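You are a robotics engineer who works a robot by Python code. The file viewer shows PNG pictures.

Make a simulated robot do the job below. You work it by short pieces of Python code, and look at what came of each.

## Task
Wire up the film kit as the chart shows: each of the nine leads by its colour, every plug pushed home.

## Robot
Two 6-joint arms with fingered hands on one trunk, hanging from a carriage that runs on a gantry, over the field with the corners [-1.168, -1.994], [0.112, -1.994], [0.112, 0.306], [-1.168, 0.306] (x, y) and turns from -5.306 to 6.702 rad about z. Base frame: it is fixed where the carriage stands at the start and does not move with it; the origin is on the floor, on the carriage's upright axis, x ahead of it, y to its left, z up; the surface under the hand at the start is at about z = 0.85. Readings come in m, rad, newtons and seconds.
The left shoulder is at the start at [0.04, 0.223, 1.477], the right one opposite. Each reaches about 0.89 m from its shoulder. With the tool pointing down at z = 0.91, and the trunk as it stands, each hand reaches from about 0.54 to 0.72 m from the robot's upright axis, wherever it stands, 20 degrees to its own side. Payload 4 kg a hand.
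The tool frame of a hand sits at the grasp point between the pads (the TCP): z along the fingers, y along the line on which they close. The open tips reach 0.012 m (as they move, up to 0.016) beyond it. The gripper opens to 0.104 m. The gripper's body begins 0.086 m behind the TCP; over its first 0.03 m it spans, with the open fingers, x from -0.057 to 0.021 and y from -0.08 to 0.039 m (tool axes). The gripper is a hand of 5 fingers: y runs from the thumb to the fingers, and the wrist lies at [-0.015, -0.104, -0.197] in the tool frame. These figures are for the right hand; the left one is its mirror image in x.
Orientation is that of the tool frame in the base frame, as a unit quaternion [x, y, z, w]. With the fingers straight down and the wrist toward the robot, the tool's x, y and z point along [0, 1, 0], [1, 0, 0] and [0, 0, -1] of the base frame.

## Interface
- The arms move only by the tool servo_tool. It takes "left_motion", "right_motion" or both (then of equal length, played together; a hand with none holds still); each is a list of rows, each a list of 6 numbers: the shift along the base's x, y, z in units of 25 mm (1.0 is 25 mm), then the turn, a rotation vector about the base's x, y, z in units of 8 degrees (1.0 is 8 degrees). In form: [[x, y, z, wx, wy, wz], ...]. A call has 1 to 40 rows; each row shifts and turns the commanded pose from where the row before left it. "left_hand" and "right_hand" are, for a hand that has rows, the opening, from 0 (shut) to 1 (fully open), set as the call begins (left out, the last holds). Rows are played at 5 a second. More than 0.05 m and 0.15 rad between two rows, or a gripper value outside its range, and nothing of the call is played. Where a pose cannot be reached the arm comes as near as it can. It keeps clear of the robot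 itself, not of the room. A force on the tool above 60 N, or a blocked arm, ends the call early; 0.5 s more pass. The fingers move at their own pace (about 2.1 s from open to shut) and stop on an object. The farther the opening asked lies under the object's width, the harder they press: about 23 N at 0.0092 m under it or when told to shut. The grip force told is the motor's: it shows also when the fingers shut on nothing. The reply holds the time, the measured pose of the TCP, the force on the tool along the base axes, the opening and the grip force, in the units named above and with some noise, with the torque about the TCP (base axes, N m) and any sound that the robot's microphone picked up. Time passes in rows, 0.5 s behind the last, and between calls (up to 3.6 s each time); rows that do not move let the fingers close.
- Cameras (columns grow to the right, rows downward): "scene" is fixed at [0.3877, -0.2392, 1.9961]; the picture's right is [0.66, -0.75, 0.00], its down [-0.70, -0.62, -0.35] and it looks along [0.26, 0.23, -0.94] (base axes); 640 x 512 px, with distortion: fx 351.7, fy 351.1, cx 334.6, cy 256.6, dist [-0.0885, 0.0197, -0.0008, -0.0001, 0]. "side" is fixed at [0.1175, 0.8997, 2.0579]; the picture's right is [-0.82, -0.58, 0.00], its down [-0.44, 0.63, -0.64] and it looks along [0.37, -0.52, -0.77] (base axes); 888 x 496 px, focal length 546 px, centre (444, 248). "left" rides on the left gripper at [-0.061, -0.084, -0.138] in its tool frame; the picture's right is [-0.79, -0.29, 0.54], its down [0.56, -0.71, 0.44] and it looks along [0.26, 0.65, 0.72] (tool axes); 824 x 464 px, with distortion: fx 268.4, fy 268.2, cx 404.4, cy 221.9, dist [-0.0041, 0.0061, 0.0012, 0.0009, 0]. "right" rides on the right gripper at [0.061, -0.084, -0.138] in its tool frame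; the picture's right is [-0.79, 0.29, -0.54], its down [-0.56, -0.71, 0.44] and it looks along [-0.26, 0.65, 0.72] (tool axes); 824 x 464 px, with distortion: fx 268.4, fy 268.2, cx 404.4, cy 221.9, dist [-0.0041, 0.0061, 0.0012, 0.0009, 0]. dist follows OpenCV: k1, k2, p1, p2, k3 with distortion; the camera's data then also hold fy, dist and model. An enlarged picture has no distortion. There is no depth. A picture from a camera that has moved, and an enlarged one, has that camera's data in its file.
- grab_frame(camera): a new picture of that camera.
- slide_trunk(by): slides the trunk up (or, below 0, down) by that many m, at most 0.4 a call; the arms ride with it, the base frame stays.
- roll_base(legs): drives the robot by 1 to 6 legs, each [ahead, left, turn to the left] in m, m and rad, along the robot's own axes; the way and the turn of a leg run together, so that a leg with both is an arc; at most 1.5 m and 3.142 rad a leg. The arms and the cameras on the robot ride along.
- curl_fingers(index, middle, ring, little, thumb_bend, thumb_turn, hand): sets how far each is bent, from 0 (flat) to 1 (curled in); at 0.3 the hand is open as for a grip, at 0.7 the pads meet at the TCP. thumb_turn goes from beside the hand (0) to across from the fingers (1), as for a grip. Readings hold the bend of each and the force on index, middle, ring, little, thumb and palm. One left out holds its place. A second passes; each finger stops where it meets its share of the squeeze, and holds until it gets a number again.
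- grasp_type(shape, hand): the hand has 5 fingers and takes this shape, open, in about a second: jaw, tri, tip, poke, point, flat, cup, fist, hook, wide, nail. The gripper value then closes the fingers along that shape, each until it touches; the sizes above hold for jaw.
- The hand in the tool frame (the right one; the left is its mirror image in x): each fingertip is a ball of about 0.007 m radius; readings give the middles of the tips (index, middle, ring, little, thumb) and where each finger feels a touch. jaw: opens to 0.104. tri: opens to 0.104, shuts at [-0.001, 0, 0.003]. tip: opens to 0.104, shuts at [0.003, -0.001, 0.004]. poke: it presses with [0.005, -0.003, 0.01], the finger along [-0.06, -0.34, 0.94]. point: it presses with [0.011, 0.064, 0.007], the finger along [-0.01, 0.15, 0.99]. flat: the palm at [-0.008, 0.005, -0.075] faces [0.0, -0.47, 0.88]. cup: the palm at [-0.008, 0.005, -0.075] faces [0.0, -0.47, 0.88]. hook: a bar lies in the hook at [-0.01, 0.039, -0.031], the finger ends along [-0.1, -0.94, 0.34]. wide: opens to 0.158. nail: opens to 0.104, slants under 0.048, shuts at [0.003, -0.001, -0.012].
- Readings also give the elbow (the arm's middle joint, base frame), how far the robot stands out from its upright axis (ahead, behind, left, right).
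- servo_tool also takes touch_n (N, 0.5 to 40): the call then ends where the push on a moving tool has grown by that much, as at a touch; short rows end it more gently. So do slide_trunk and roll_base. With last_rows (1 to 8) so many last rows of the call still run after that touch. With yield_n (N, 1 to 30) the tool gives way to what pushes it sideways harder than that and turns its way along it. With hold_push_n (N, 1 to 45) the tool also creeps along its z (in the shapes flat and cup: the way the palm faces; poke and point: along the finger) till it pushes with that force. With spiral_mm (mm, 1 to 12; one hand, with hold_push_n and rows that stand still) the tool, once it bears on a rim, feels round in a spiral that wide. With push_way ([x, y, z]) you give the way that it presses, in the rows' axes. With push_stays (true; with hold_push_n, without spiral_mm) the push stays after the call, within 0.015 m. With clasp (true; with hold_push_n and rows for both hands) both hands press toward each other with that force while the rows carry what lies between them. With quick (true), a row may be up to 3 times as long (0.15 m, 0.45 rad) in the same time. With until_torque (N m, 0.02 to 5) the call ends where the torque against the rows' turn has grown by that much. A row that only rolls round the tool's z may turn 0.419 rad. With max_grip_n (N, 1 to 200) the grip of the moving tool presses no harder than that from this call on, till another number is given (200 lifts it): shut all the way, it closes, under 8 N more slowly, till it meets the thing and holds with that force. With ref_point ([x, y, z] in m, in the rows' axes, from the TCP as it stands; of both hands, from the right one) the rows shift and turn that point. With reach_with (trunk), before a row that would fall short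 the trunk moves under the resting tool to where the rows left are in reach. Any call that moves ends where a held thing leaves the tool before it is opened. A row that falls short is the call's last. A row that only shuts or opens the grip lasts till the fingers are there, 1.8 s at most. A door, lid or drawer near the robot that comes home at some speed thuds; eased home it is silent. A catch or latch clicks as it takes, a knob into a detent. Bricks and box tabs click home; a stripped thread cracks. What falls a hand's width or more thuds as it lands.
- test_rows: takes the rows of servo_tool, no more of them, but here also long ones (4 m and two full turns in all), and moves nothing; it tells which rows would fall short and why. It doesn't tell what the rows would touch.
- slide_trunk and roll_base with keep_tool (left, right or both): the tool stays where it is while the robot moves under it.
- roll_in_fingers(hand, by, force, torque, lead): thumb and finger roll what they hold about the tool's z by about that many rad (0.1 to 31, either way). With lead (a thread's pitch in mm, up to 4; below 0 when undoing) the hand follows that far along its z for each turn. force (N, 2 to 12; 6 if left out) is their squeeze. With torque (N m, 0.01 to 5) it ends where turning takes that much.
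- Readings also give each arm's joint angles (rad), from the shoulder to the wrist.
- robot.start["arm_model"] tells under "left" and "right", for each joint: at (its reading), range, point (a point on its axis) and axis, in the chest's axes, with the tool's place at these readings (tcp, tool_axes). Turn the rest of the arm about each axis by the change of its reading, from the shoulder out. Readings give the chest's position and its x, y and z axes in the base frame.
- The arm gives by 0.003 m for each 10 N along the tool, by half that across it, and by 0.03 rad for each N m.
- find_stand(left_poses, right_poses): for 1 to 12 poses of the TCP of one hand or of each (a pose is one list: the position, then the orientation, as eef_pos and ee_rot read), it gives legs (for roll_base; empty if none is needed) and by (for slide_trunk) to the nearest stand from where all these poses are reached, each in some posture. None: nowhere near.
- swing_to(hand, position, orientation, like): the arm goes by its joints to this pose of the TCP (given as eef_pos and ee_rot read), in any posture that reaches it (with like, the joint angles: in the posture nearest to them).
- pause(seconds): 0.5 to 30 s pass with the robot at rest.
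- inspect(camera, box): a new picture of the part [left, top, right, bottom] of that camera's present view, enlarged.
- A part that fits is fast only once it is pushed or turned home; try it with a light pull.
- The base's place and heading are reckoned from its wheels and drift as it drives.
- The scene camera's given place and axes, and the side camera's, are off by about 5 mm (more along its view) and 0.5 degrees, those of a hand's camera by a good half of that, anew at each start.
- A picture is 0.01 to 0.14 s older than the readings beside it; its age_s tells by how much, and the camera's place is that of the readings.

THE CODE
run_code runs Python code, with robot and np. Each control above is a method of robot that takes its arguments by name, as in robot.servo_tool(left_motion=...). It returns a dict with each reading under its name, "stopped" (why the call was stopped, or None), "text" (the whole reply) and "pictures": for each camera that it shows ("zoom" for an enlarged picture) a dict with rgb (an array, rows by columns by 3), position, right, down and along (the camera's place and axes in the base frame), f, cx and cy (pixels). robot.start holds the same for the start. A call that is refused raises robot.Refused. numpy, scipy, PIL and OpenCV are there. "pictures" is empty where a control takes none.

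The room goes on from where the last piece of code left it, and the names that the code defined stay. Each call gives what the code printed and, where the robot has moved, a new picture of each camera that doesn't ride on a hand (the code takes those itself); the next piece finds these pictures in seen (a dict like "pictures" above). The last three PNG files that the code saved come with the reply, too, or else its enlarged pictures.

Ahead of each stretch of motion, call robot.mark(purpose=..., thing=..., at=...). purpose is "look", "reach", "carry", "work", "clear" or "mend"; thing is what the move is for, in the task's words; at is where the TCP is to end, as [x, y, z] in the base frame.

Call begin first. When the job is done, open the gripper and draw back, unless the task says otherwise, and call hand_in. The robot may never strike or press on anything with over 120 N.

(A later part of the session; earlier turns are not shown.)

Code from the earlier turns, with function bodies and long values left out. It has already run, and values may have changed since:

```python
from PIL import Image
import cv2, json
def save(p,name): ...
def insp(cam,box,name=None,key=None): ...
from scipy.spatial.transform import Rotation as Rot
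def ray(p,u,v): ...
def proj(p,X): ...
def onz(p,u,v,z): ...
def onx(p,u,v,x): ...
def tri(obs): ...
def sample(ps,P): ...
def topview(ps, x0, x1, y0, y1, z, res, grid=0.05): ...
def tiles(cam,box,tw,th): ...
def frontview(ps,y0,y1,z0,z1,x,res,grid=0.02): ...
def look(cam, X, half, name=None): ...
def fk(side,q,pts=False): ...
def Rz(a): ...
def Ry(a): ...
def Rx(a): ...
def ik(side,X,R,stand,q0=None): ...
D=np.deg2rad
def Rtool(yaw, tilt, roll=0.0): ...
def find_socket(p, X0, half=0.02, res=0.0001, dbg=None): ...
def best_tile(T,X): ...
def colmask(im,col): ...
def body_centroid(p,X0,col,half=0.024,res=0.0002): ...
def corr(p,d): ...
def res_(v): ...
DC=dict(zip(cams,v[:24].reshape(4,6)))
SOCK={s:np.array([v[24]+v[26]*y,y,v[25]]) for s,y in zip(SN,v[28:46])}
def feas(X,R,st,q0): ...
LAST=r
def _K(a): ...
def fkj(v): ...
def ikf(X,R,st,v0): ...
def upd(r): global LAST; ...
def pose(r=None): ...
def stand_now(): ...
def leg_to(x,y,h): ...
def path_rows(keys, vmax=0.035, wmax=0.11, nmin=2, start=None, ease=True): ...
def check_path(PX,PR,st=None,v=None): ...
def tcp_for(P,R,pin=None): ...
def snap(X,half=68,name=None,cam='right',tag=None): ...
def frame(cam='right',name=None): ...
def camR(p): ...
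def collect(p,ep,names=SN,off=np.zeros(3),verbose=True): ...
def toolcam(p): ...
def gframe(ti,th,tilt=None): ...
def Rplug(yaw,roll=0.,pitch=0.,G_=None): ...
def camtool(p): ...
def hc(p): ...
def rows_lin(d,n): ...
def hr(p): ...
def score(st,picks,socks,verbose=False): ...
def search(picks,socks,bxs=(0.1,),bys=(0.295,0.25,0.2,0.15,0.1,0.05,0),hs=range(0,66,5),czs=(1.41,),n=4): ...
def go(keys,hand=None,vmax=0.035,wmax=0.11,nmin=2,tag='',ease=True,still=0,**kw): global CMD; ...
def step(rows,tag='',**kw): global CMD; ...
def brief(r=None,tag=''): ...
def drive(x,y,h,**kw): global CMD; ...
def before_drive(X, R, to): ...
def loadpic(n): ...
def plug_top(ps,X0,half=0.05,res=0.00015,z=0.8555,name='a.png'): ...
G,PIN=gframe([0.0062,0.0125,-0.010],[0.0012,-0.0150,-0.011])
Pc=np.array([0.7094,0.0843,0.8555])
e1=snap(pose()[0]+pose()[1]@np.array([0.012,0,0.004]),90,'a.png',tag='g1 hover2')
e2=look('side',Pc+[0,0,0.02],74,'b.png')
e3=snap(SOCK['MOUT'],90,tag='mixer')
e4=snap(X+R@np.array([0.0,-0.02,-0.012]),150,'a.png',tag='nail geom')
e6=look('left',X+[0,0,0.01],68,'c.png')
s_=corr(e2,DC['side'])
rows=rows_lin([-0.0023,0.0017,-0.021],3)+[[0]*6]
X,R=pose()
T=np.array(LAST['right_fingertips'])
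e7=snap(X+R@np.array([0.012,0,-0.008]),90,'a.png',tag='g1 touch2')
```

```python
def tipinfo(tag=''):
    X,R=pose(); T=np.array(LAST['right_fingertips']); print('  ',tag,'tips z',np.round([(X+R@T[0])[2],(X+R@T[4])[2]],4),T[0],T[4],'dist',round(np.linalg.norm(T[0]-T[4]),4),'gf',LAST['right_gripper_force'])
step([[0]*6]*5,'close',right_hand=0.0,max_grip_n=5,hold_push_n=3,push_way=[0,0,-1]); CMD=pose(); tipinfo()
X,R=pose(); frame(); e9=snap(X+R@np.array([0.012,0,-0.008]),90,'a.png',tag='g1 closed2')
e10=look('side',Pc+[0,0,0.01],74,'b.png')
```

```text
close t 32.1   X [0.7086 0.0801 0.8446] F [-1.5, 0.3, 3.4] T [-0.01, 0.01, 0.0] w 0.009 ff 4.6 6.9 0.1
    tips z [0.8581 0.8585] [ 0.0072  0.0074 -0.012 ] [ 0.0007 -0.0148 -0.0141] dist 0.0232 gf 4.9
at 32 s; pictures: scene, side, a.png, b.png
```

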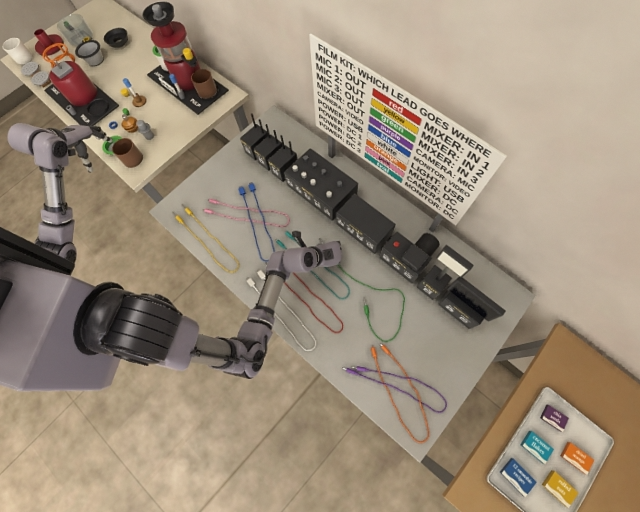

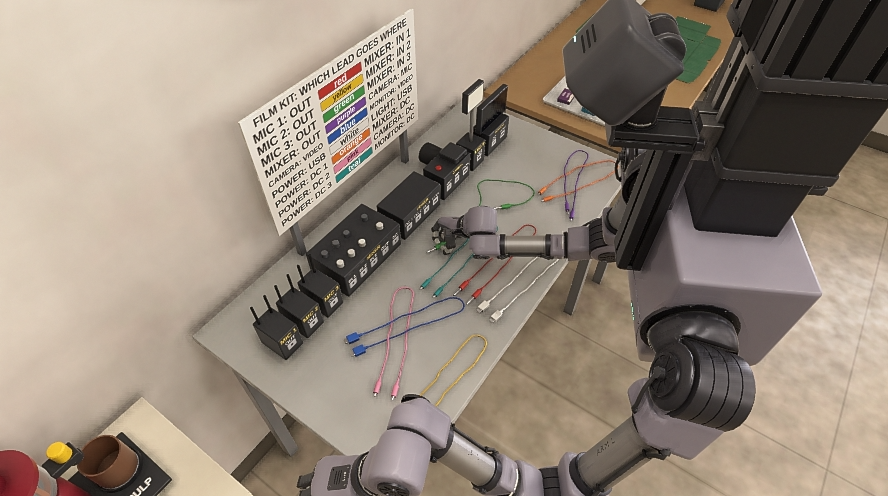

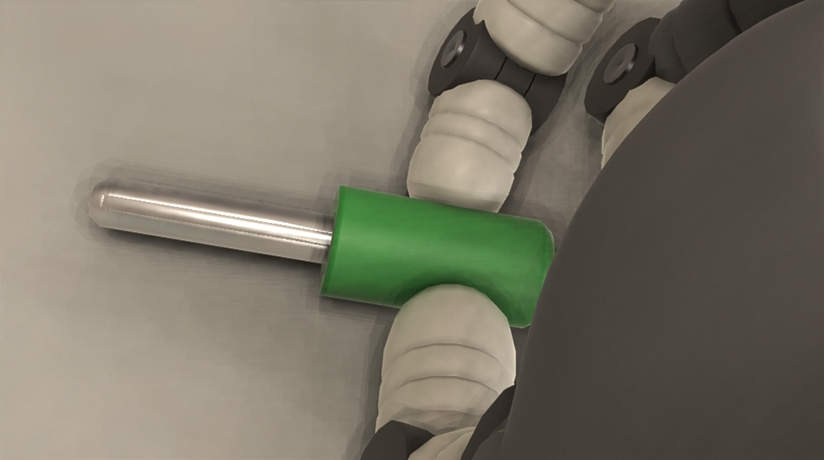

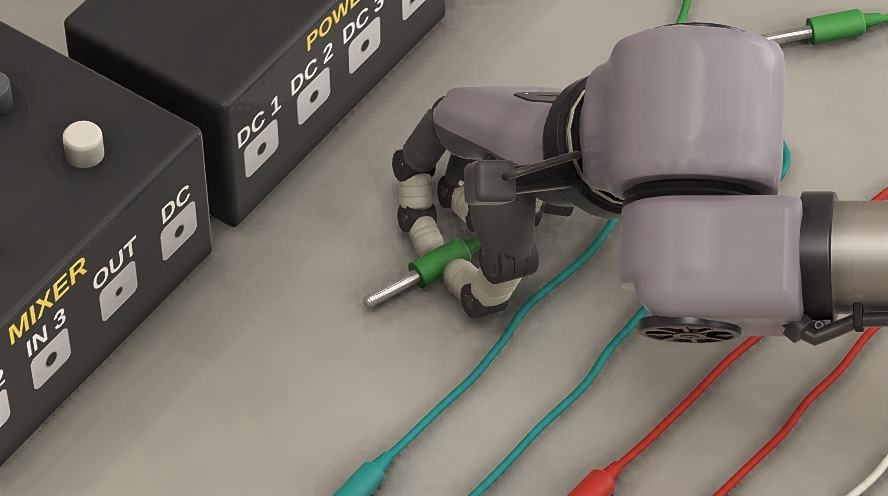

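```python
s_=corr(e10,DC['side']); X,R=pose()
Pp,e=tri([(hr(e9),104,205),(s_,373,301)]); Pf,e_=tri([(hr(e9),331,241),(s_,421,275)]); print(Pp,Pf,e,e_)
print(onz(hr(e9),104,205,0.8555),onz(hr(e9),331,241,0.8555),onz(hr(e7),119,166,0.8555),onz(hr(e7),337,219,0.8555))
print(score(stand_now(),[],[('IN3',0),('IN3',12)],True))
robot.mark(purpose='carry',thing='green lead to MIXER IN 3',at=[float(a) for a in np.round(SOCK['IN3']-[0.05,0,0],3)])
step(rows_lin([0,0,0.024],3),'lift'); tipinfo()
X,R=pose(); frame(); e11=snap(X+R@np.array([0.012,0,-0.008]),90,'a.png',tag='g1 lifted2')
e12=look('side',Pc+[0,0,0.03],74,'b.png')
```

```text
[0.71783937 0.12390849 0.85916141] [0.70922119 0.09702322 0.85796343] [0.6, 0.6] [0.6, 0.6]
[0.72041475 0.12367573 0.8555    ] [0.7110564  0.09640212 0.8555    ] [0.72768984 0.12358133 0.8555    ] [0.716006   0.09726756 0.8555    ]
IN3 [ 1.05 -0.13  0.03 -0.74 -1.3   2.83] -1.96 [0.5  0.25 1.29]
IN3 [ 0.58 -0.2   0.75 -0.81 -1.64  2.57] 0.2 [0.39 0.22 1.14]
IN3 [ 0.8  -0.09  0.4  -0.56 -1.36  2.62] 0.1 [0.46 0.21 1.19]
IN3 [ 0.49 -0.17  1.   -0.64 -1.62  2.49] 0.23 [0.37 0.2  1.12]
-1.9587481060141023
lift t 33.1   X [0.7055 0.0806 0.8687] F [0.2, -0.5, -0.7] T [-0.02, 0.0, 0.01] w 0.0087 ff 2.8 2.7 0.1
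    tips z [0.8822 0.8814] [ 0.0072  0.0074 -0.012 ] [ 0.0009 -0.0152 -0.0127] dist 0.0235 gf 3.5
at 33 s; pictures: scene, side, a.png, b.png
```

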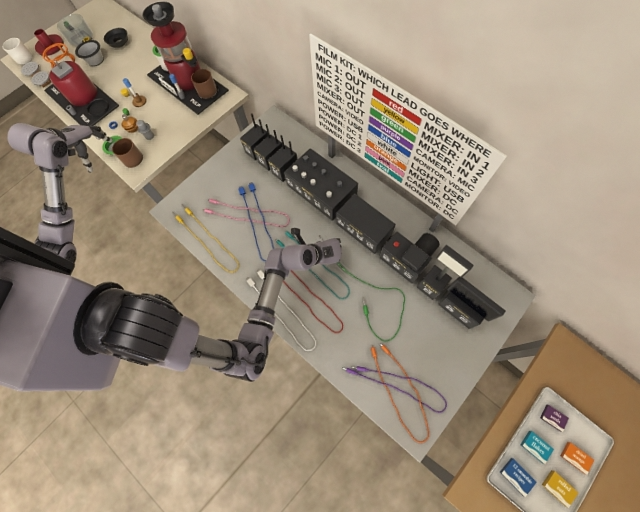

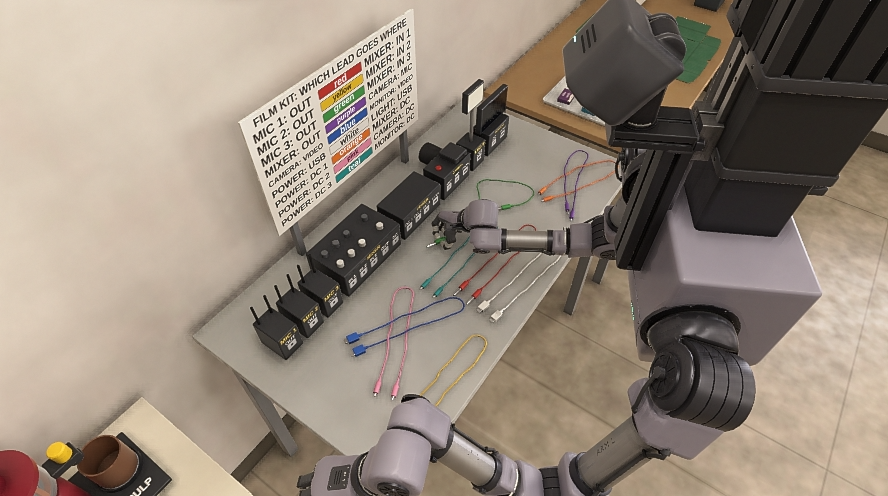

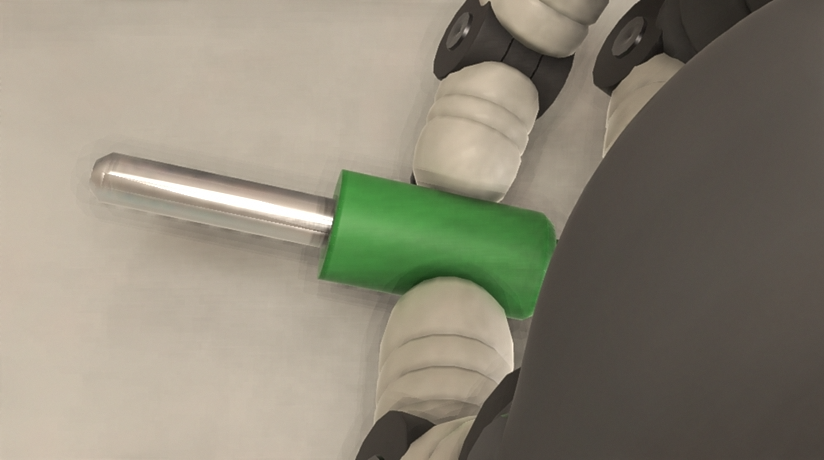

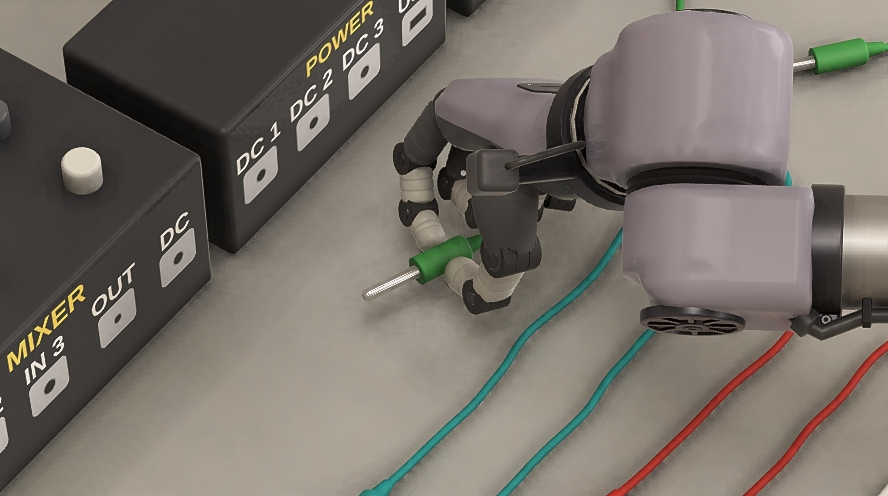

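```python
KIND={'red':'jack','yellow':'jack','green':'jack','purple':'mini','orange':'dc','pink':'dc','teal':'dc','white':'usb','blue':'hdmi'}
DIM={'jack':dict(rb=0.007,rp=0.00318,lp=0.030),'dc':dict(rb=0.0065,rp=0.00275,lp=0.010),'mini':dict(rb=0.006,rp=0.00175,lp=0.015)}
def axis_frame(a):
    a=a/np.linalg.norm(a); b=np.cross([0,0,1.],a); b/=np.linalg.norm(b); return np.c_[a,b,np.cross(a,b)]
def sil_round(p,F,a,kind):
    # outline samples of a round plug (front-face centre F, direction a): 3D points, outward 3D normals, part ids
    d=DIM[kind]; C=np.array(p['position']); w=F-C; n=np.cross(a,w); n/=np.linalg.norm(n); m=np.cross(n,a); m*=np.sign(m@w)
    P=[];N=[];K=[]
    for sg in(1,-1):
        for s in np.linspace(-0.025,-0.001,25): P.append(F+s*a+sg*d['rb']*n);N.append(sg*n);K.append(0)
        for s in np.arange(0.003,d['lp']-0.0035,0.001): P.append(F+s*a+sg*d['rp']*n);N.append(sg*n);K.append(1)
    far=1 if a@w<0 else -1   # which half of the front rim is the outline
    for t in np.linspace(-1.35,1.35,25):
        if abs(np.sin(t))*d['rb']<d['rp']+0.0007: continue
        P.append(F+d['rb']*(np.sin(t)*n+far*np.cos(t)*m));N.append(a);K.append(2)
    return np.array(P),np.array(N),np.array(K)
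def overlay(p,F,a,kind,scale=1.0,crop=None):
    im=cv2.resize(p['rgb'],None,fx=scale,fy=scale,interpolation=cv2.INTER_CUBIC); d=DIM[kind]
    P,N,K=sil_round(p,F,a,kind); uv=(proj(p,np.r_[P,[F+d['lp']*a]])+0.5)*scale-0.5
    for u,v in uv: cv2.circle(im,(int(round(u)),int(round(v))),1,(255,0,255),-1)
    return im
s_=corr(e12,DC['side']); X,R=pose()
Pp,e=tri([(hr(e11),108,178),(s_,371,294)]); Pf,e_=tri([(hr(e11),331,224),(s_,418,268)]); print(Pp,Pf,e,e_,np.linalg.norm(Pp-Pf))
a=(Pp-Pf)/np.linalg.norm(Pp-Pf); print('yaw,pitch',np.rad2deg(np.arctan2(a[1],a[0])),np.rad2deg(np.arcsin(a[2])),'tool',R.T@(Pf-X),R.T@a, 'G',G[:,0])
Image.fromarray(overlay(hr(e11),Pf,a,'jack',1.5)).save('a.png')
Image.fromarray(overlay(s_,Pf,a,'jack',4)[800:1360,1300:2100]).save('b.png')
for rl in (12,18,24): print(rl,score(stand_now(),[],[('IN3',rl)]))
```

```text
[0.71716643 0.12392688 0.88361826] [0.70774351 0.09830116 0.88348549] [0.5, 0.5] [1.2, 1.2] 0.02730359830373939
yaw,pitch 69.81084500950054 0.27861744597827687 tool [ 0.01994654 -0.00838562 -0.00829408] [ 0.91470602 -0.23293501  0.33023352] G [ 0.92258055 -0.18014783  0.34116256]
12 0.09793849276863503
18 0.24994985430665329
24 0.27648961326110416
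at 33 s; pictures: a.png, b.png
```

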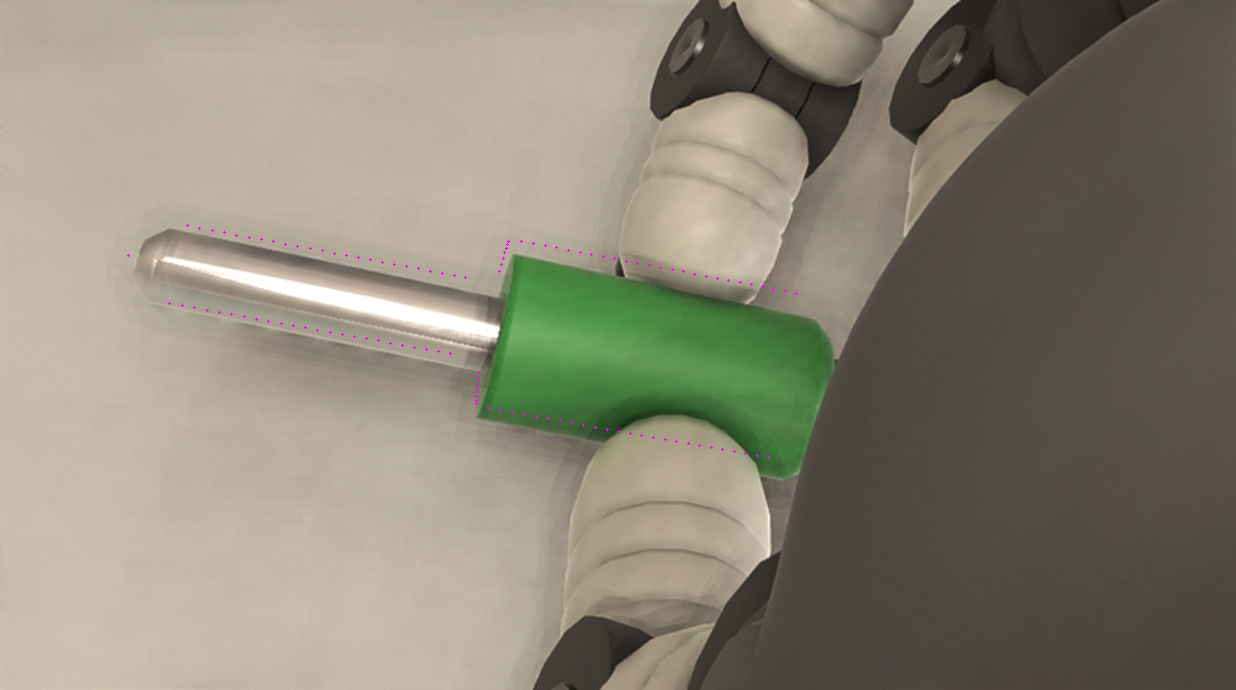

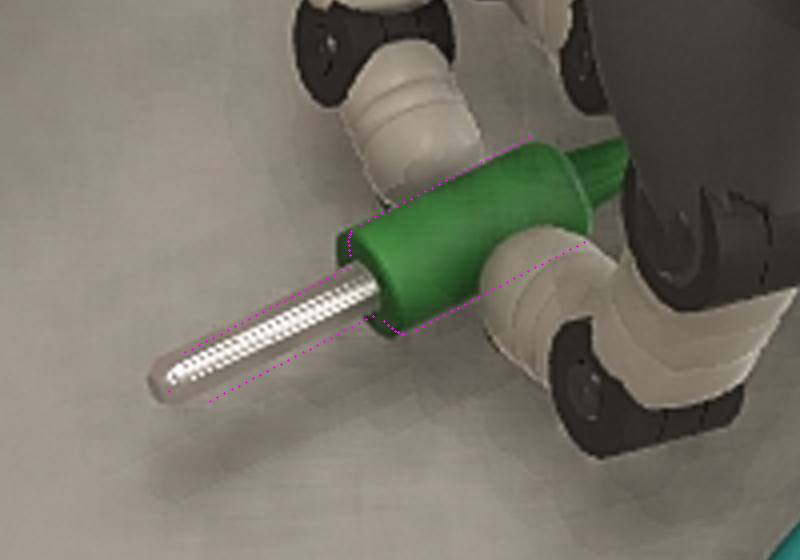

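```python
def hand_frame(a):
    a=np.array(a)/np.linalg.norm(a); gy=G[:,1]-a*(G[:,1]@a); gy/=np.linalg.norm(gy); return np.c_[a,gy,np.cross(a,gy)]
INH=dict(F=np.array([0.0197,-0.0090,-0.0085]),a=np.array([0.9147,-0.2329,0.3302]),kind='jack')
def ins_pose(S,gap,roll,dz=0,dy=0,yaw=0,pitch=0):
    R=Rplug(yaw,roll,pitch,hand_frame(INH['a'])); tip=INH['F']+INH['a']/np.linalg.norm(INH['a'])*DIM[INH['kind']]['lp']
    return np.array(S)+[-gap,dy,dz]-R@tip,R
S=SOCK['IN3']+[0.002,0,-0.003]; RL=D(18)
k1=ins_pose(S,0.045,RL*0.6,dz=0.02,dy=-0.05,yaw=D(28)); k2=ins_pose(S,0.018,RL)
print(k1[0],k2[0])
go([k1,k2],vmax=0.025,wmax=0.09,still=1,tag='carry',max_grip_n=200); tipinfo()
X,R=pose(); frame(); g1=snap(X+R@(INH['F']+0.022*INH['a']),110,'a.png',tag='IN3 standoff')
g2=look('side',S-[0.03,0,0],74,'b.png'); g3=look('scene',S-[0.03,0,0],54,'c.png')
```

```text
[0.7176743  0.18218308 0.89198967] [0.73826847 0.25612642 0.87187962]
carry t 37.0   X [0.7393 0.2579 0.8718] F [0.3, 0.0, 0.1] T [-0.01, 0.01, -0.02] w 0.0067 ff 11.1 10.5 0.1
    n 17 margin 0.28 err mm [ 1.   1.8 -0.1] deg [-0.28 -0.07  0.05]
    tips z [0.8821 0.8878] [ 0.0065  0.007  -0.012 ] [ 0.0003 -0.0138 -0.0126] dist 0.0217 gf 12.1
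at 37 s; pictures: scene, side, a.png, b.png, c.png
```

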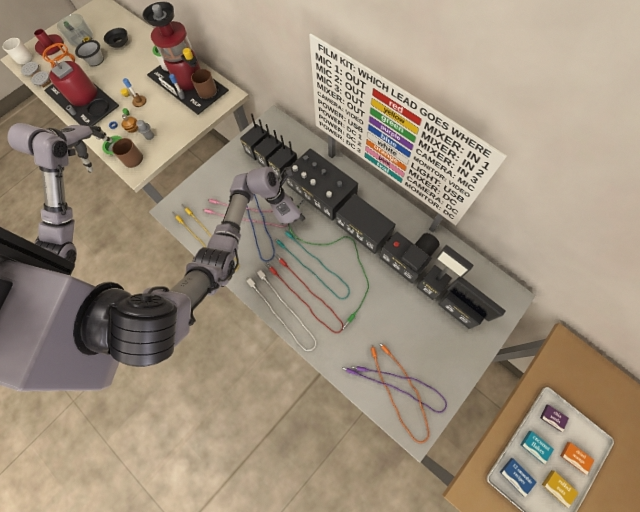

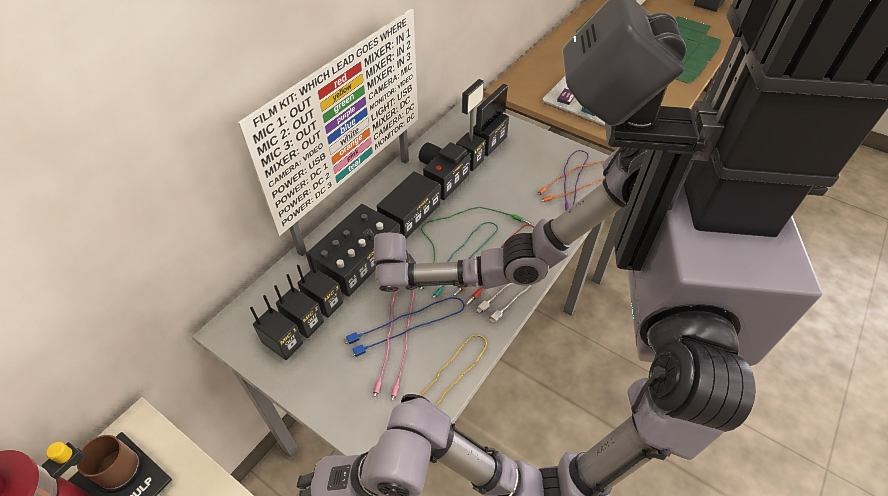

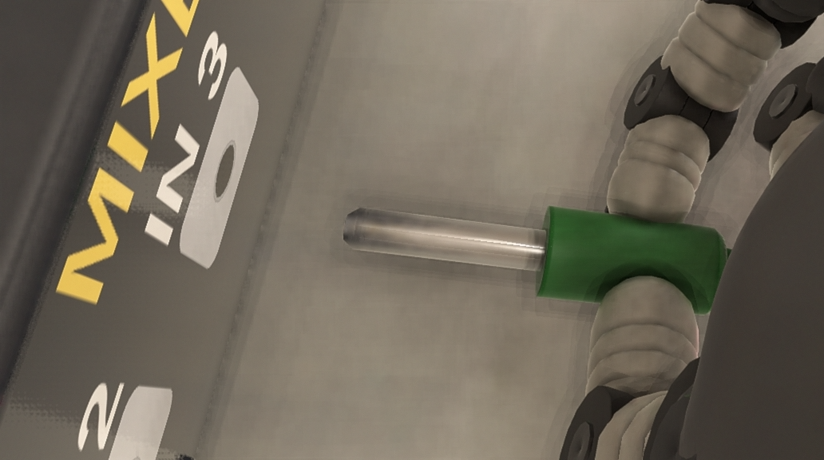

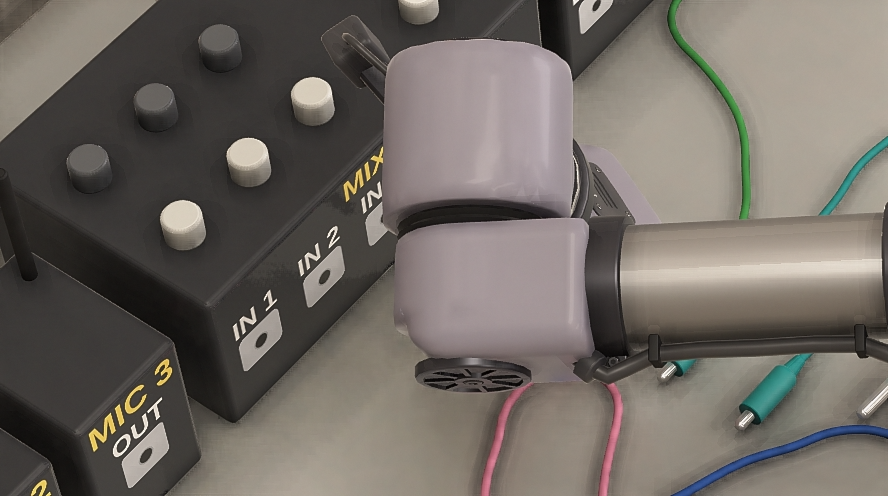

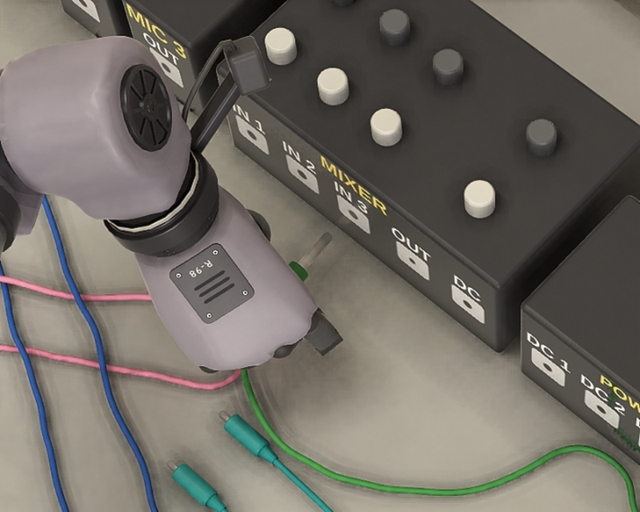

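```python
def crop(p,X,half,sc):
    u,v=proj(p,np.array(X)); u0=int(round(u))-half; v0=int(round(v))-half
    M=np.array([[sc,0,-u0*sc],[0,sc,-v0*sc]],float)
    q=dict(p); q['rgb']=cv2.warpAffine(p['rgb'],M,(2*half*sc,2*half*sc),flags=cv2.INTER_CUBIC)
    q['f']=p['f']*sc; q['cx']=(p['cx']-u0)*sc; q['cy']=(p['cy']-v0)*sc; return q
def gridded(im,stp=50):
    im=im.copy()
    for u in range(0,im.shape[1],stp):
        im[::5,u]=(0,255,255); 
        if u%100==0: cv2.putText(im,str(u),(u+2,10),0,0.35,(0,255,255),1)
    for v in range(0,im.shape[0],stp):
        im[v,::5]=(0,255,255)
        if v%100==0: cv2.putText(im,str(v),(2,v-2),0,0.35,(0,255,255),1)
    return im
g3c=crop(corr(g3,DC['scene']),S-[0.025,0,0],50,7); save(g3c,'a.png')
fs_=find_socket(corr(g3,DC['scene']),SOCK['IN3']); print(fs_)
fh=find_socket(hr(g1),SOCK['IN3']); print(fh)
print(tri([(hr(g1),*fh[0]),(corr(g3,DC['scene']),*fs_[0])]))
```

```text
(array([352.73487432, 214.26373036]), array([0.80157789, 0.25593421, 0.89030159]), np.float64(42.48))
(array([224.49200356, 170.64208764]), array([0.80157789, 0.25837411, 0.89718562]), np.float64(42.69))
(array([0.80311279, 0.2568609 , 0.88805961]), [0.7, 0.7])
at 37 s; pictures: a.png
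```

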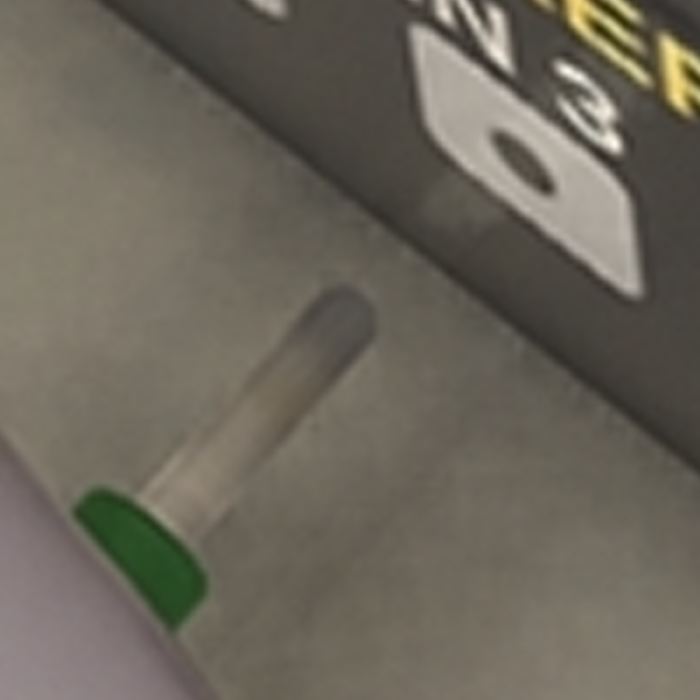

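```python
def anchor(p,uv,S):
    # shift the camera so that the pixel uv looks exactly at S
    o,d=ray(p,*uv); w=np.array(S)-o; q=dict(p); q['position']=o+(w-d*(w@d)); return q
def ypr(a): return np.round(np.rad2deg([np.arctan2(a[1],a[0]),np.arcsin(a[2]/np.linalg.norm(a))]),1)
S=np.array([0.8031,0.2569,0.8881])
A=anchor(hr(g1),fh[0],S); B=anchor(g3c,proj(g3c,fs_[1]),S)
Pp,e=tri([(A,363,230),(B,340,320)]); Pf,e_=tri([(A,545,252),(B,151,542)])
a=(Pp-Pf)/np.linalg.norm(Pp-Pf); print((Pp-S)*1000,(Pf-S)*1000,e,e_,np.linalg.norm(Pp-Pf),ypr(a))
X,R=pose(); print('tool',R.T@(Pf-X),R.T@a)
```

```text
[-20.34546264   3.98649348  -5.47698342] [-47.75247975   1.94630225  -5.71428109] [0.2, 0.2] [0.8, 0.8] 0.027483873044036246 [4.3 0.5]
tool [ 0.01701796 -0.00798639 -0.00413311] [ 0.89069942 -0.30190246  0.33986682]
at 37 s; pictures: none, as the robot has not moved
```

```python
def rot_to(a,b):
    v=np.cross(a,b); s=np.linalg.norm(v); return np.eye(3) if s<1e-9 else Rot.from_rotvec(v/s*np.arctan2(s,a@b)).as_matrix()
def correct(P,a,Pt,frac=1.0):
    # measured pose that would put point P at Pt and axis a along +x
    X,R=pose(); Q=Rot.from_rotvec(frac*Rot.from_matrix(rot_to(a,np.array([1.,0,0]))).as_rotvec()).as_matrix()
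    return np.array(Pt)+Q@(X-P),Q@R
Xt,Rt=correct(Pp,a,S-[0.0075,0,0])
bias=pose()[0]-CMD[0]; print('bias',bias)
go([(Xt-0.5*bias,Rt)],vmax=0.006,wmax=0.03,still=1,tag='align'); tipinfo(); print('to target',(pose()[0]-Xt)*1000)
X,R=pose(); frame(); g1=snap(S-[0.02,0,0],90,'a.png',tag='IN3 near')
g3=look('scene',S-[0.03,0,0],54); g3c=crop(corr(g3,DC['scene']),S-[0.02,0,0],50,7); save(g3c,'b.png')
fs_=find_socket(corr(g3,DC['scene']),SOCK['IN3']); fh=find_socket(hr(g1),S); print(fs_,fh)
```

```text
bias [ 0.00103153  0.00177358 -0.00007962]
align t 38.4   X [0.7524 0.2557 0.8785] F [-0.2, 0.5, -0.7] T [-0.01, 0.02, -0.01] w 0.0067 ff 11.2 10.5 0.1
    n 6 margin 0.28 err mm [ 1.  -0.6  0.8] deg [-0.16  0.26  0.06]
    tips z [0.8889 0.8945] [ 0.0065  0.007  -0.012 ] [ 0.0003 -0.0138 -0.0126] dist 0.0217 gf 11.3
to target [ 0.44816202 -1.45095016  0.8464647 ]
(array([358.55891642, 214.17782714]), array([0.80157789, 0.25599411, 0.89033744]), np.float64(48.120000000000005)) (array([236.12001192, 172.36801807]), array([0.8031    , 0.25648248, 0.89633004]), np.float64(29.960000000000004))
at 38 s; pictures: scene, side, a.png, b.png
```

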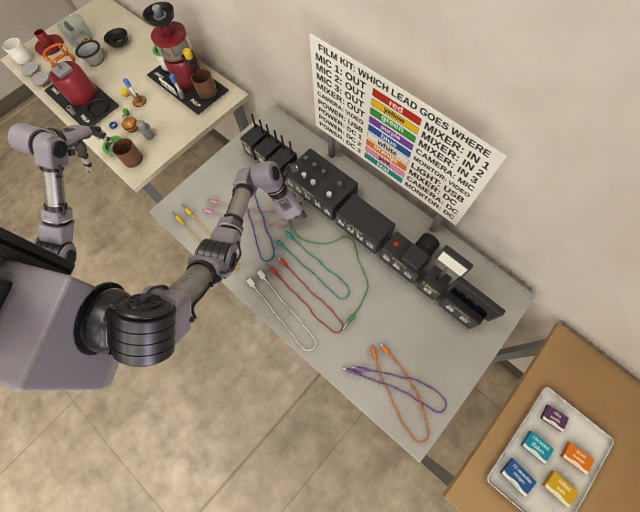

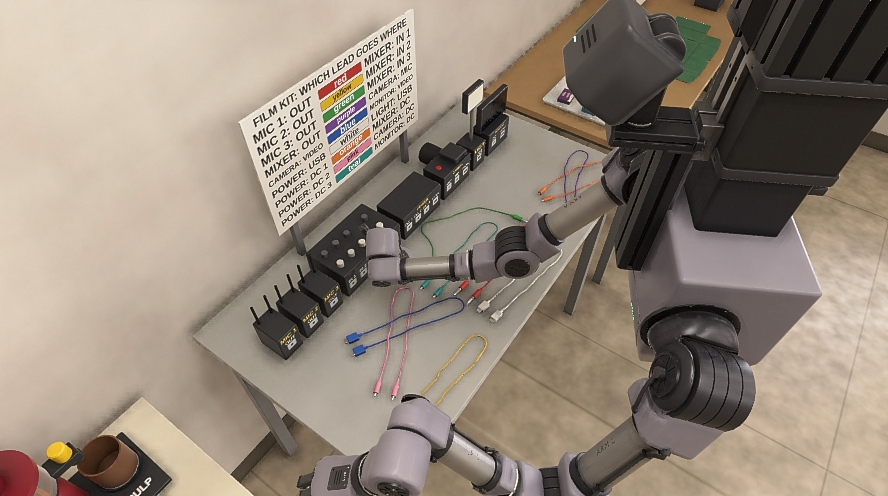

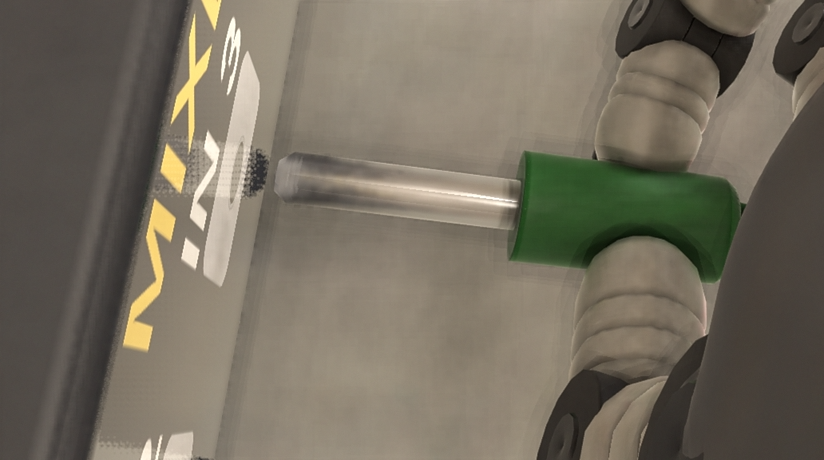

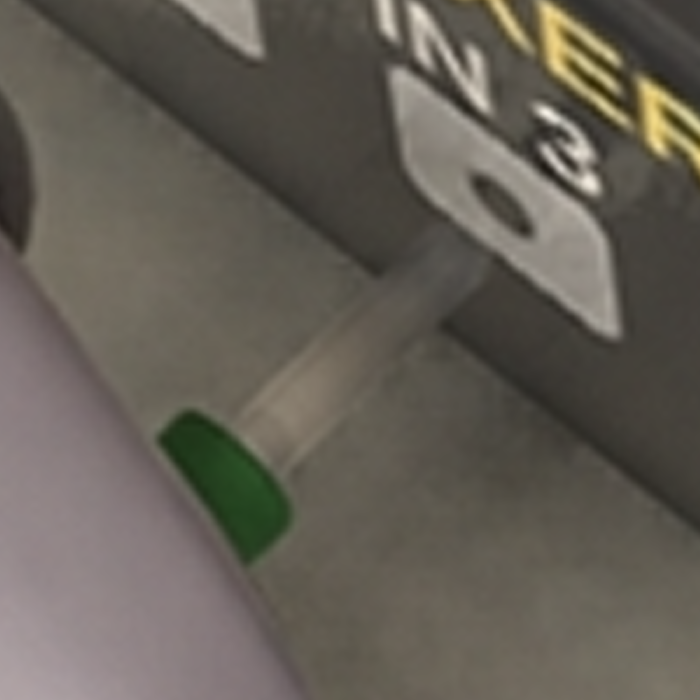

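```python
robot.mark(purpose='work',thing='push green plug into MIXER IN 3',at=[float(a) for a in np.round(pose()[0]+[0.034,0,0],3)])
X0=pose()[0]
step(rows_lin([0.001,0.0005,0.001],1)+rows_lin([0.006,0,0],4)+rows_lin([0.024,0,0],10)+rows_lin([0.006,0,0],5),'insert',touch_n=6); tipinfo(); print('moved',(pose()[0]-X0)*1000)
frame(); g1=snap(S-[0.015,0,0],90,'a.png',tag='IN3 in')
g3=look('scene',S-[0.03,0,0],54); g3c=crop(corr(g3,DC['scene']),S-[0.02,0,0],70,5); save(g3c,'b.png')
```

```text
insert t 41.4 STOP stopped in row 13 (right hand): the force on the tool changed by as mu X [0.7682 0.2572 0.8779] F [-1.7, -0.8, 1.0] T [0.01, -0.05, 0.02] w 0.0061 ff 21.0 20.9 0.1
    tips z [0.8883 0.8939] [ 0.0065  0.007  -0.012 ] [ 0.0003 -0.0138 -0.0126] dist 0.0217 gf 22.8
moved [15.8  1.5 -0.6]
at 41 s; pictures: scene, side, a.png, b.png
```

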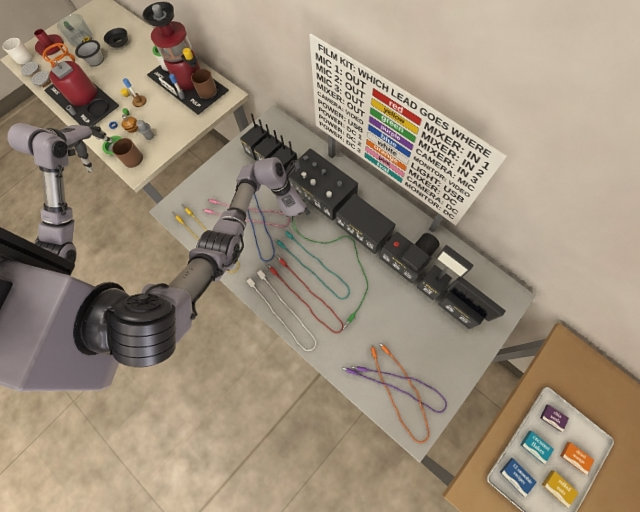

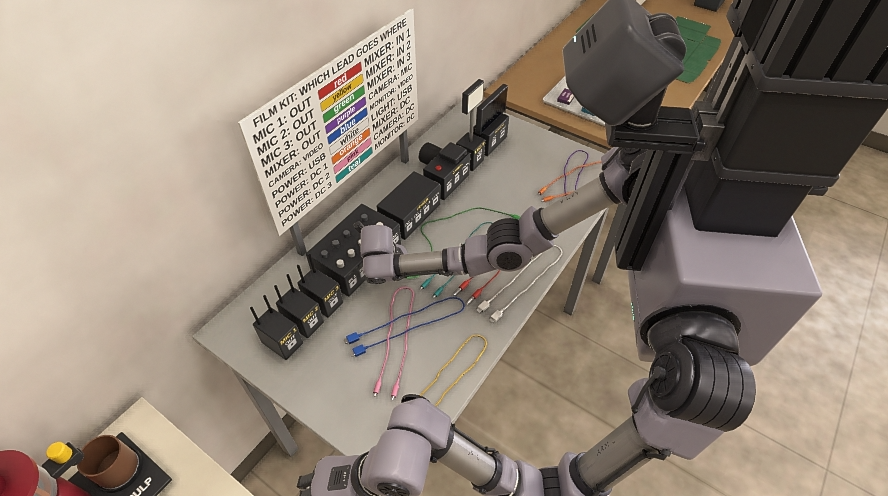

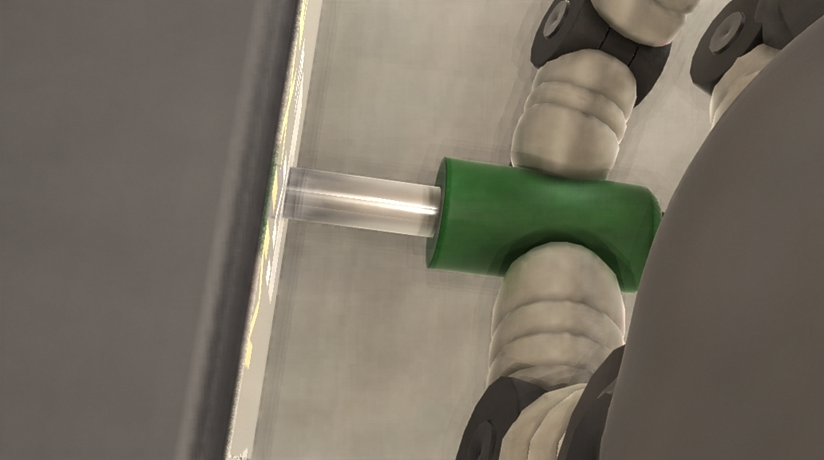

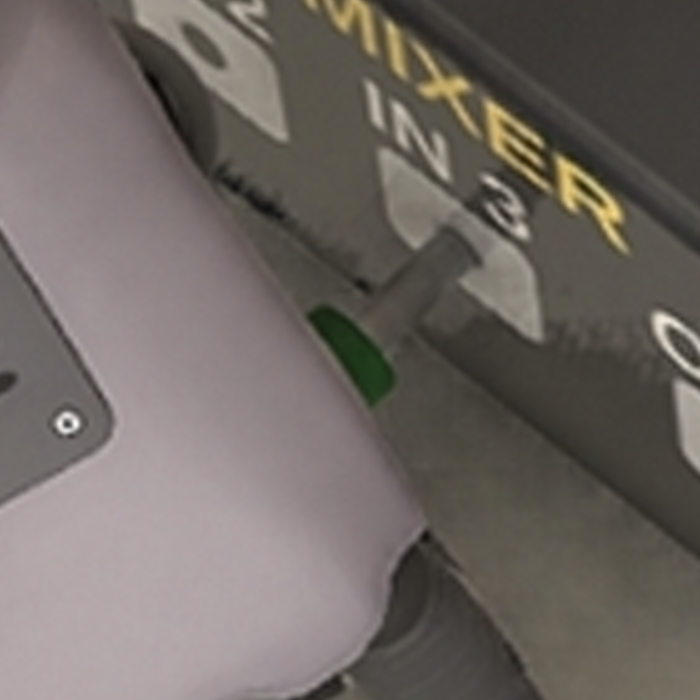

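```python
step(rows_lin([0.016,0,0],7)+rows_lin([0.010,0,0],8),'push',touch_n=16); tipinfo(); print('moved',(pose()[0]-X0)*1000)
frame(); g1=snap(S-[0.015,0,0],90,'a.png',tag='IN3 in')
g3=look('scene',S-[0.03,0,0],54); g3c=crop(corr(g3,DC['scene']),S-[0.02,0,0],70,5); save(g3c,'b.png')
```

```text
push t 43.6 STOP stopped in row 8 (right hand): the force on the tool changed by as muc X [0.7757 0.2575 0.8786] F [-7.2, -2.6, 1.3] T [0.04, -0.09, -0.09] w 0.0062 ff 22.7 20.5 0.1
    tips z [0.889  0.8951] [ 0.0065  0.007  -0.012 ] [-0.0008 -0.0131 -0.0137] dist 0.0215 gf 23.4
moved [23.3  1.8  0.1]
at 44 s; pictures: scene, side, a.png, b.png
```

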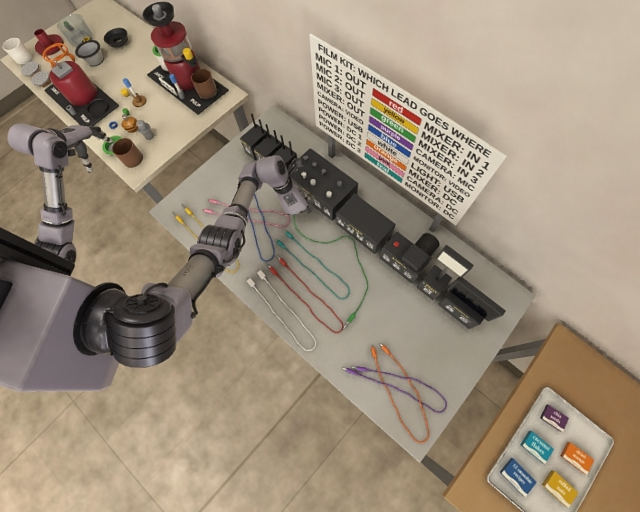

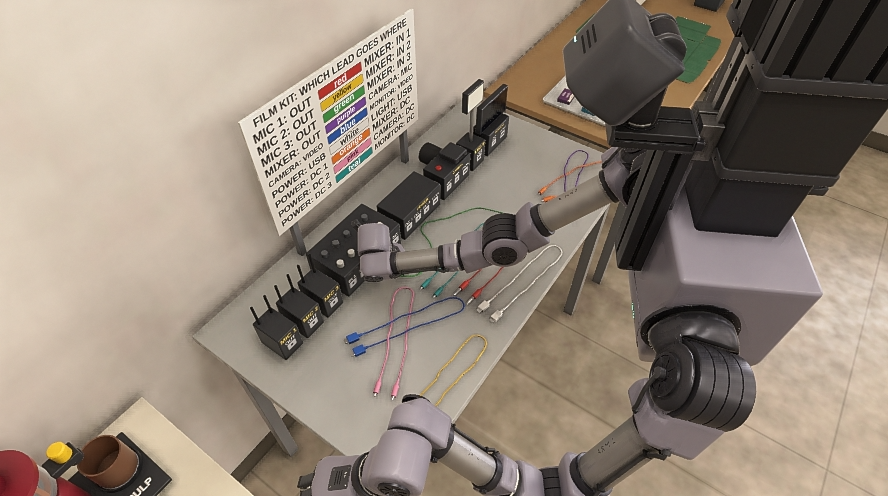

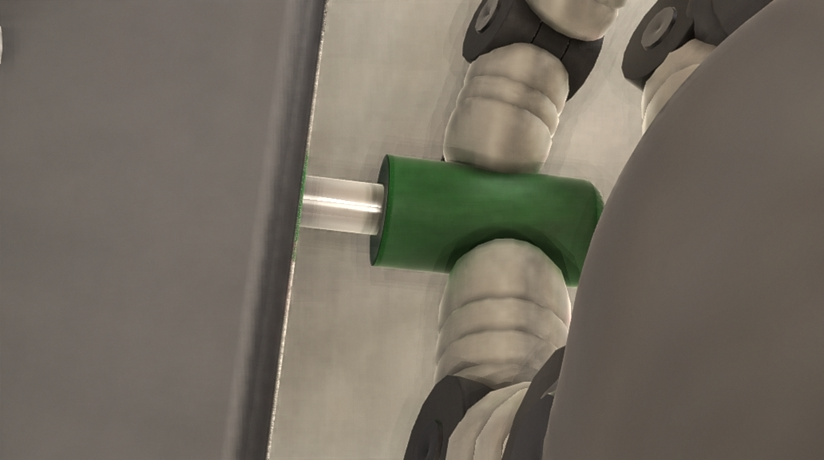

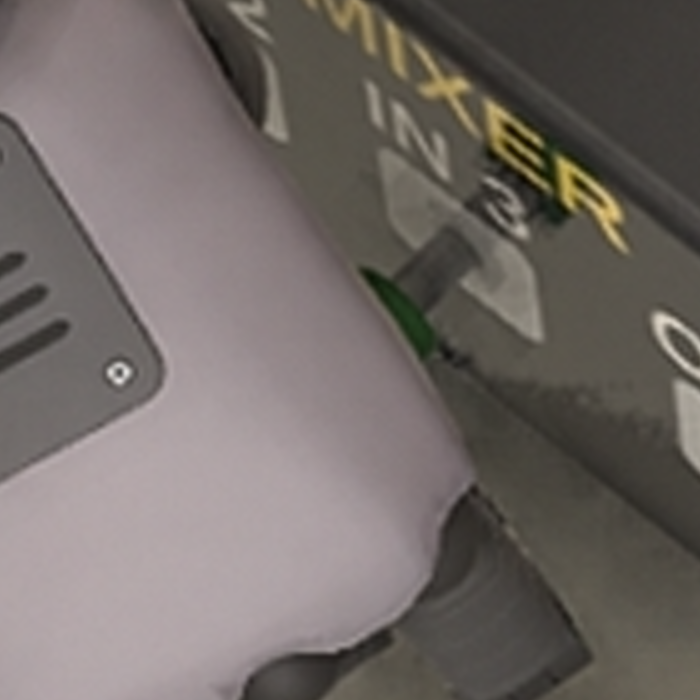

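```python
step(rows_lin([0.0,-0.0013,0.0012],1)+[[0]*6]*2,'ease'); print('moved',(pose()[0]-X0)*1000)
step(rows_lin([0.018,0,0],12),'push',touch_n=15); tipinfo(); print('moved',(pose()[0]-X0)*1000)
frame(); g1=snap(S-[0.015,0,0],90,'a.png',tag='IN3 in')
g3=look('scene',S-[0.03,0,0],54); g3c=crop(corr(g3,DC['scene']),S-[0.02,0,0],70,5); save(g3c,'b.png')
```

```text
ease t 44.2   X [0.7758 0.257  0.8788] F [-5.7, -1.7, 0.6] T [0.04, -0.07, -0.07] w 0.0061 ff 22.4 20.6 0.1
moved [23.4  1.3  0.3]
push t 46.5 STOP stopped in row 9 (right hand): the force on the tool changed by as muc X [0.781  0.2567 0.877 ] F [-8.3, -3.2, 1.1] T [0.03, -0.05, -0.1] w 0.0064 ff 22.6 20.2 0.0
    tips z [0.8873 0.8942] [ 0.0065  0.007  -0.012 ] [-0.0032 -0.0115 -0.0156] dist 0.0212 gf 22.8
moved [28.6  1.  -1.5]
at 46 s; pictures: scene, side, a.png, b.png
```

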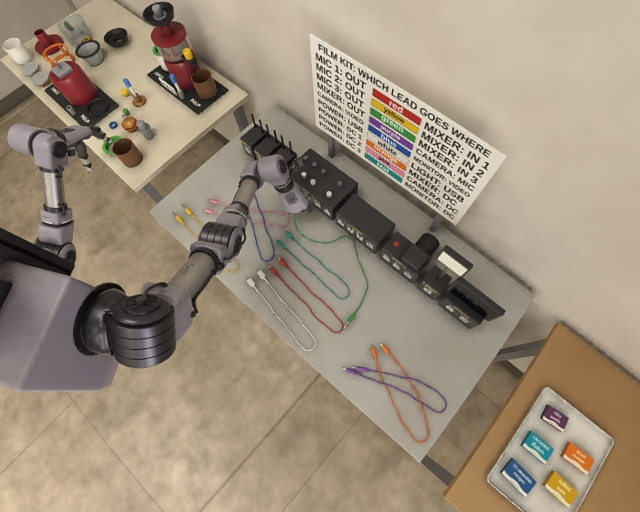

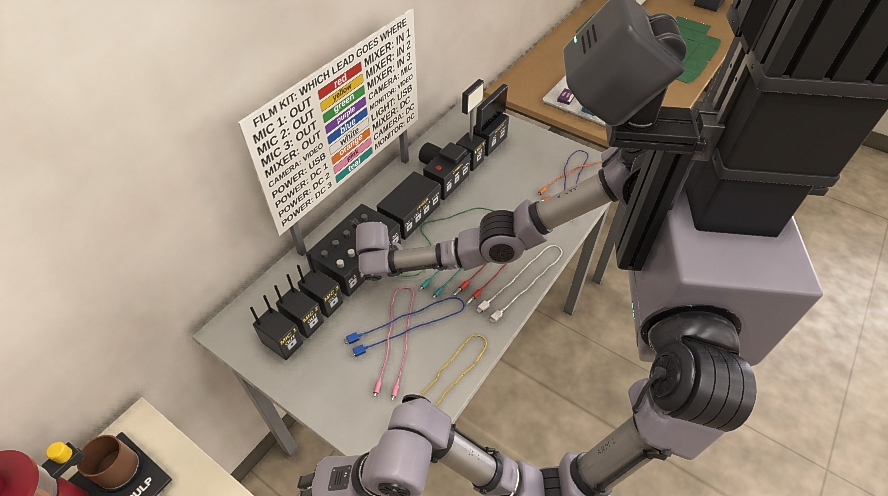

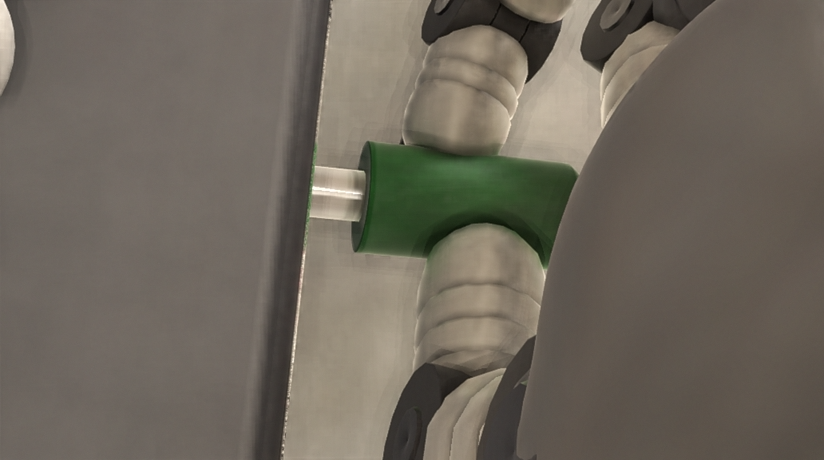

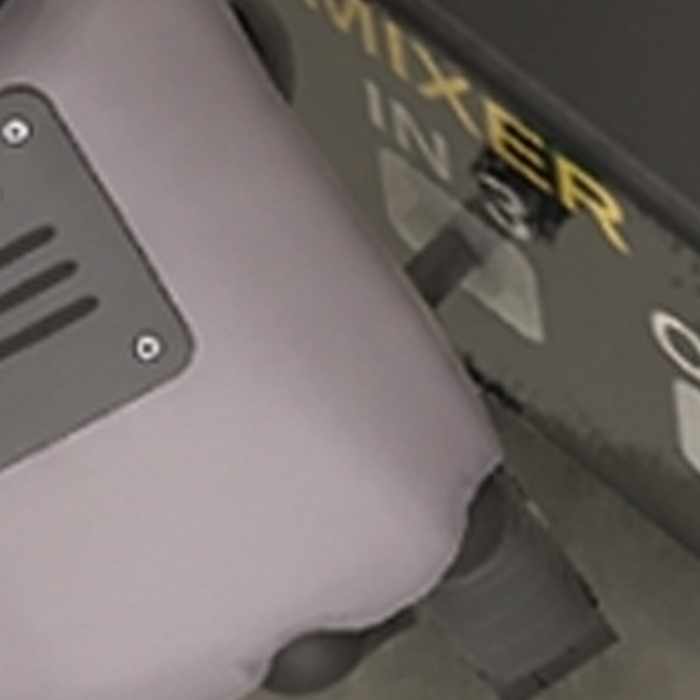

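```python
robot.mark(purpose='mend',thing='green plug in MIXER IN 3, grip behind its shoulder',at=[float(a) for a in np.round(pose()[0]-[0.02,0,0],3)])
step(rows_lin([-0.002,0,0],1)+[[0]*6]+rows_lin([-0.020,0,0.0005],3)+[[0]*6],'back',right_hand=0.24); tipinfo(); print('moved',(pose()[0]-X0)*1000)
frame(); g1=snap(S-[0.025,0,0],90,'a.png',tag='IN3 free')
g3=look('scene',S-[0.03,0,0],54); g3c=crop(corr(g3,DC['scene']),S-[0.02,0,0],70,5); save(g3c,'b.png')
```

```text
back t 48.1   X [0.7613 0.257  0.8798] F [-0.1, -0.5, 0.3] T [-0.02, 0.01, -0.01] w 0.0265 ff 0.0 0.0 0.1
    tips z [0.8868 0.8984] [ 0.0086  0.0194 -0.012 ] [-0.0005 -0.0208 -0.0133] dist 0.0412 gf 0.0
moved [8.9 1.3 1.3]
at 48 s; pictures: scene, side, a.png, b.png
```

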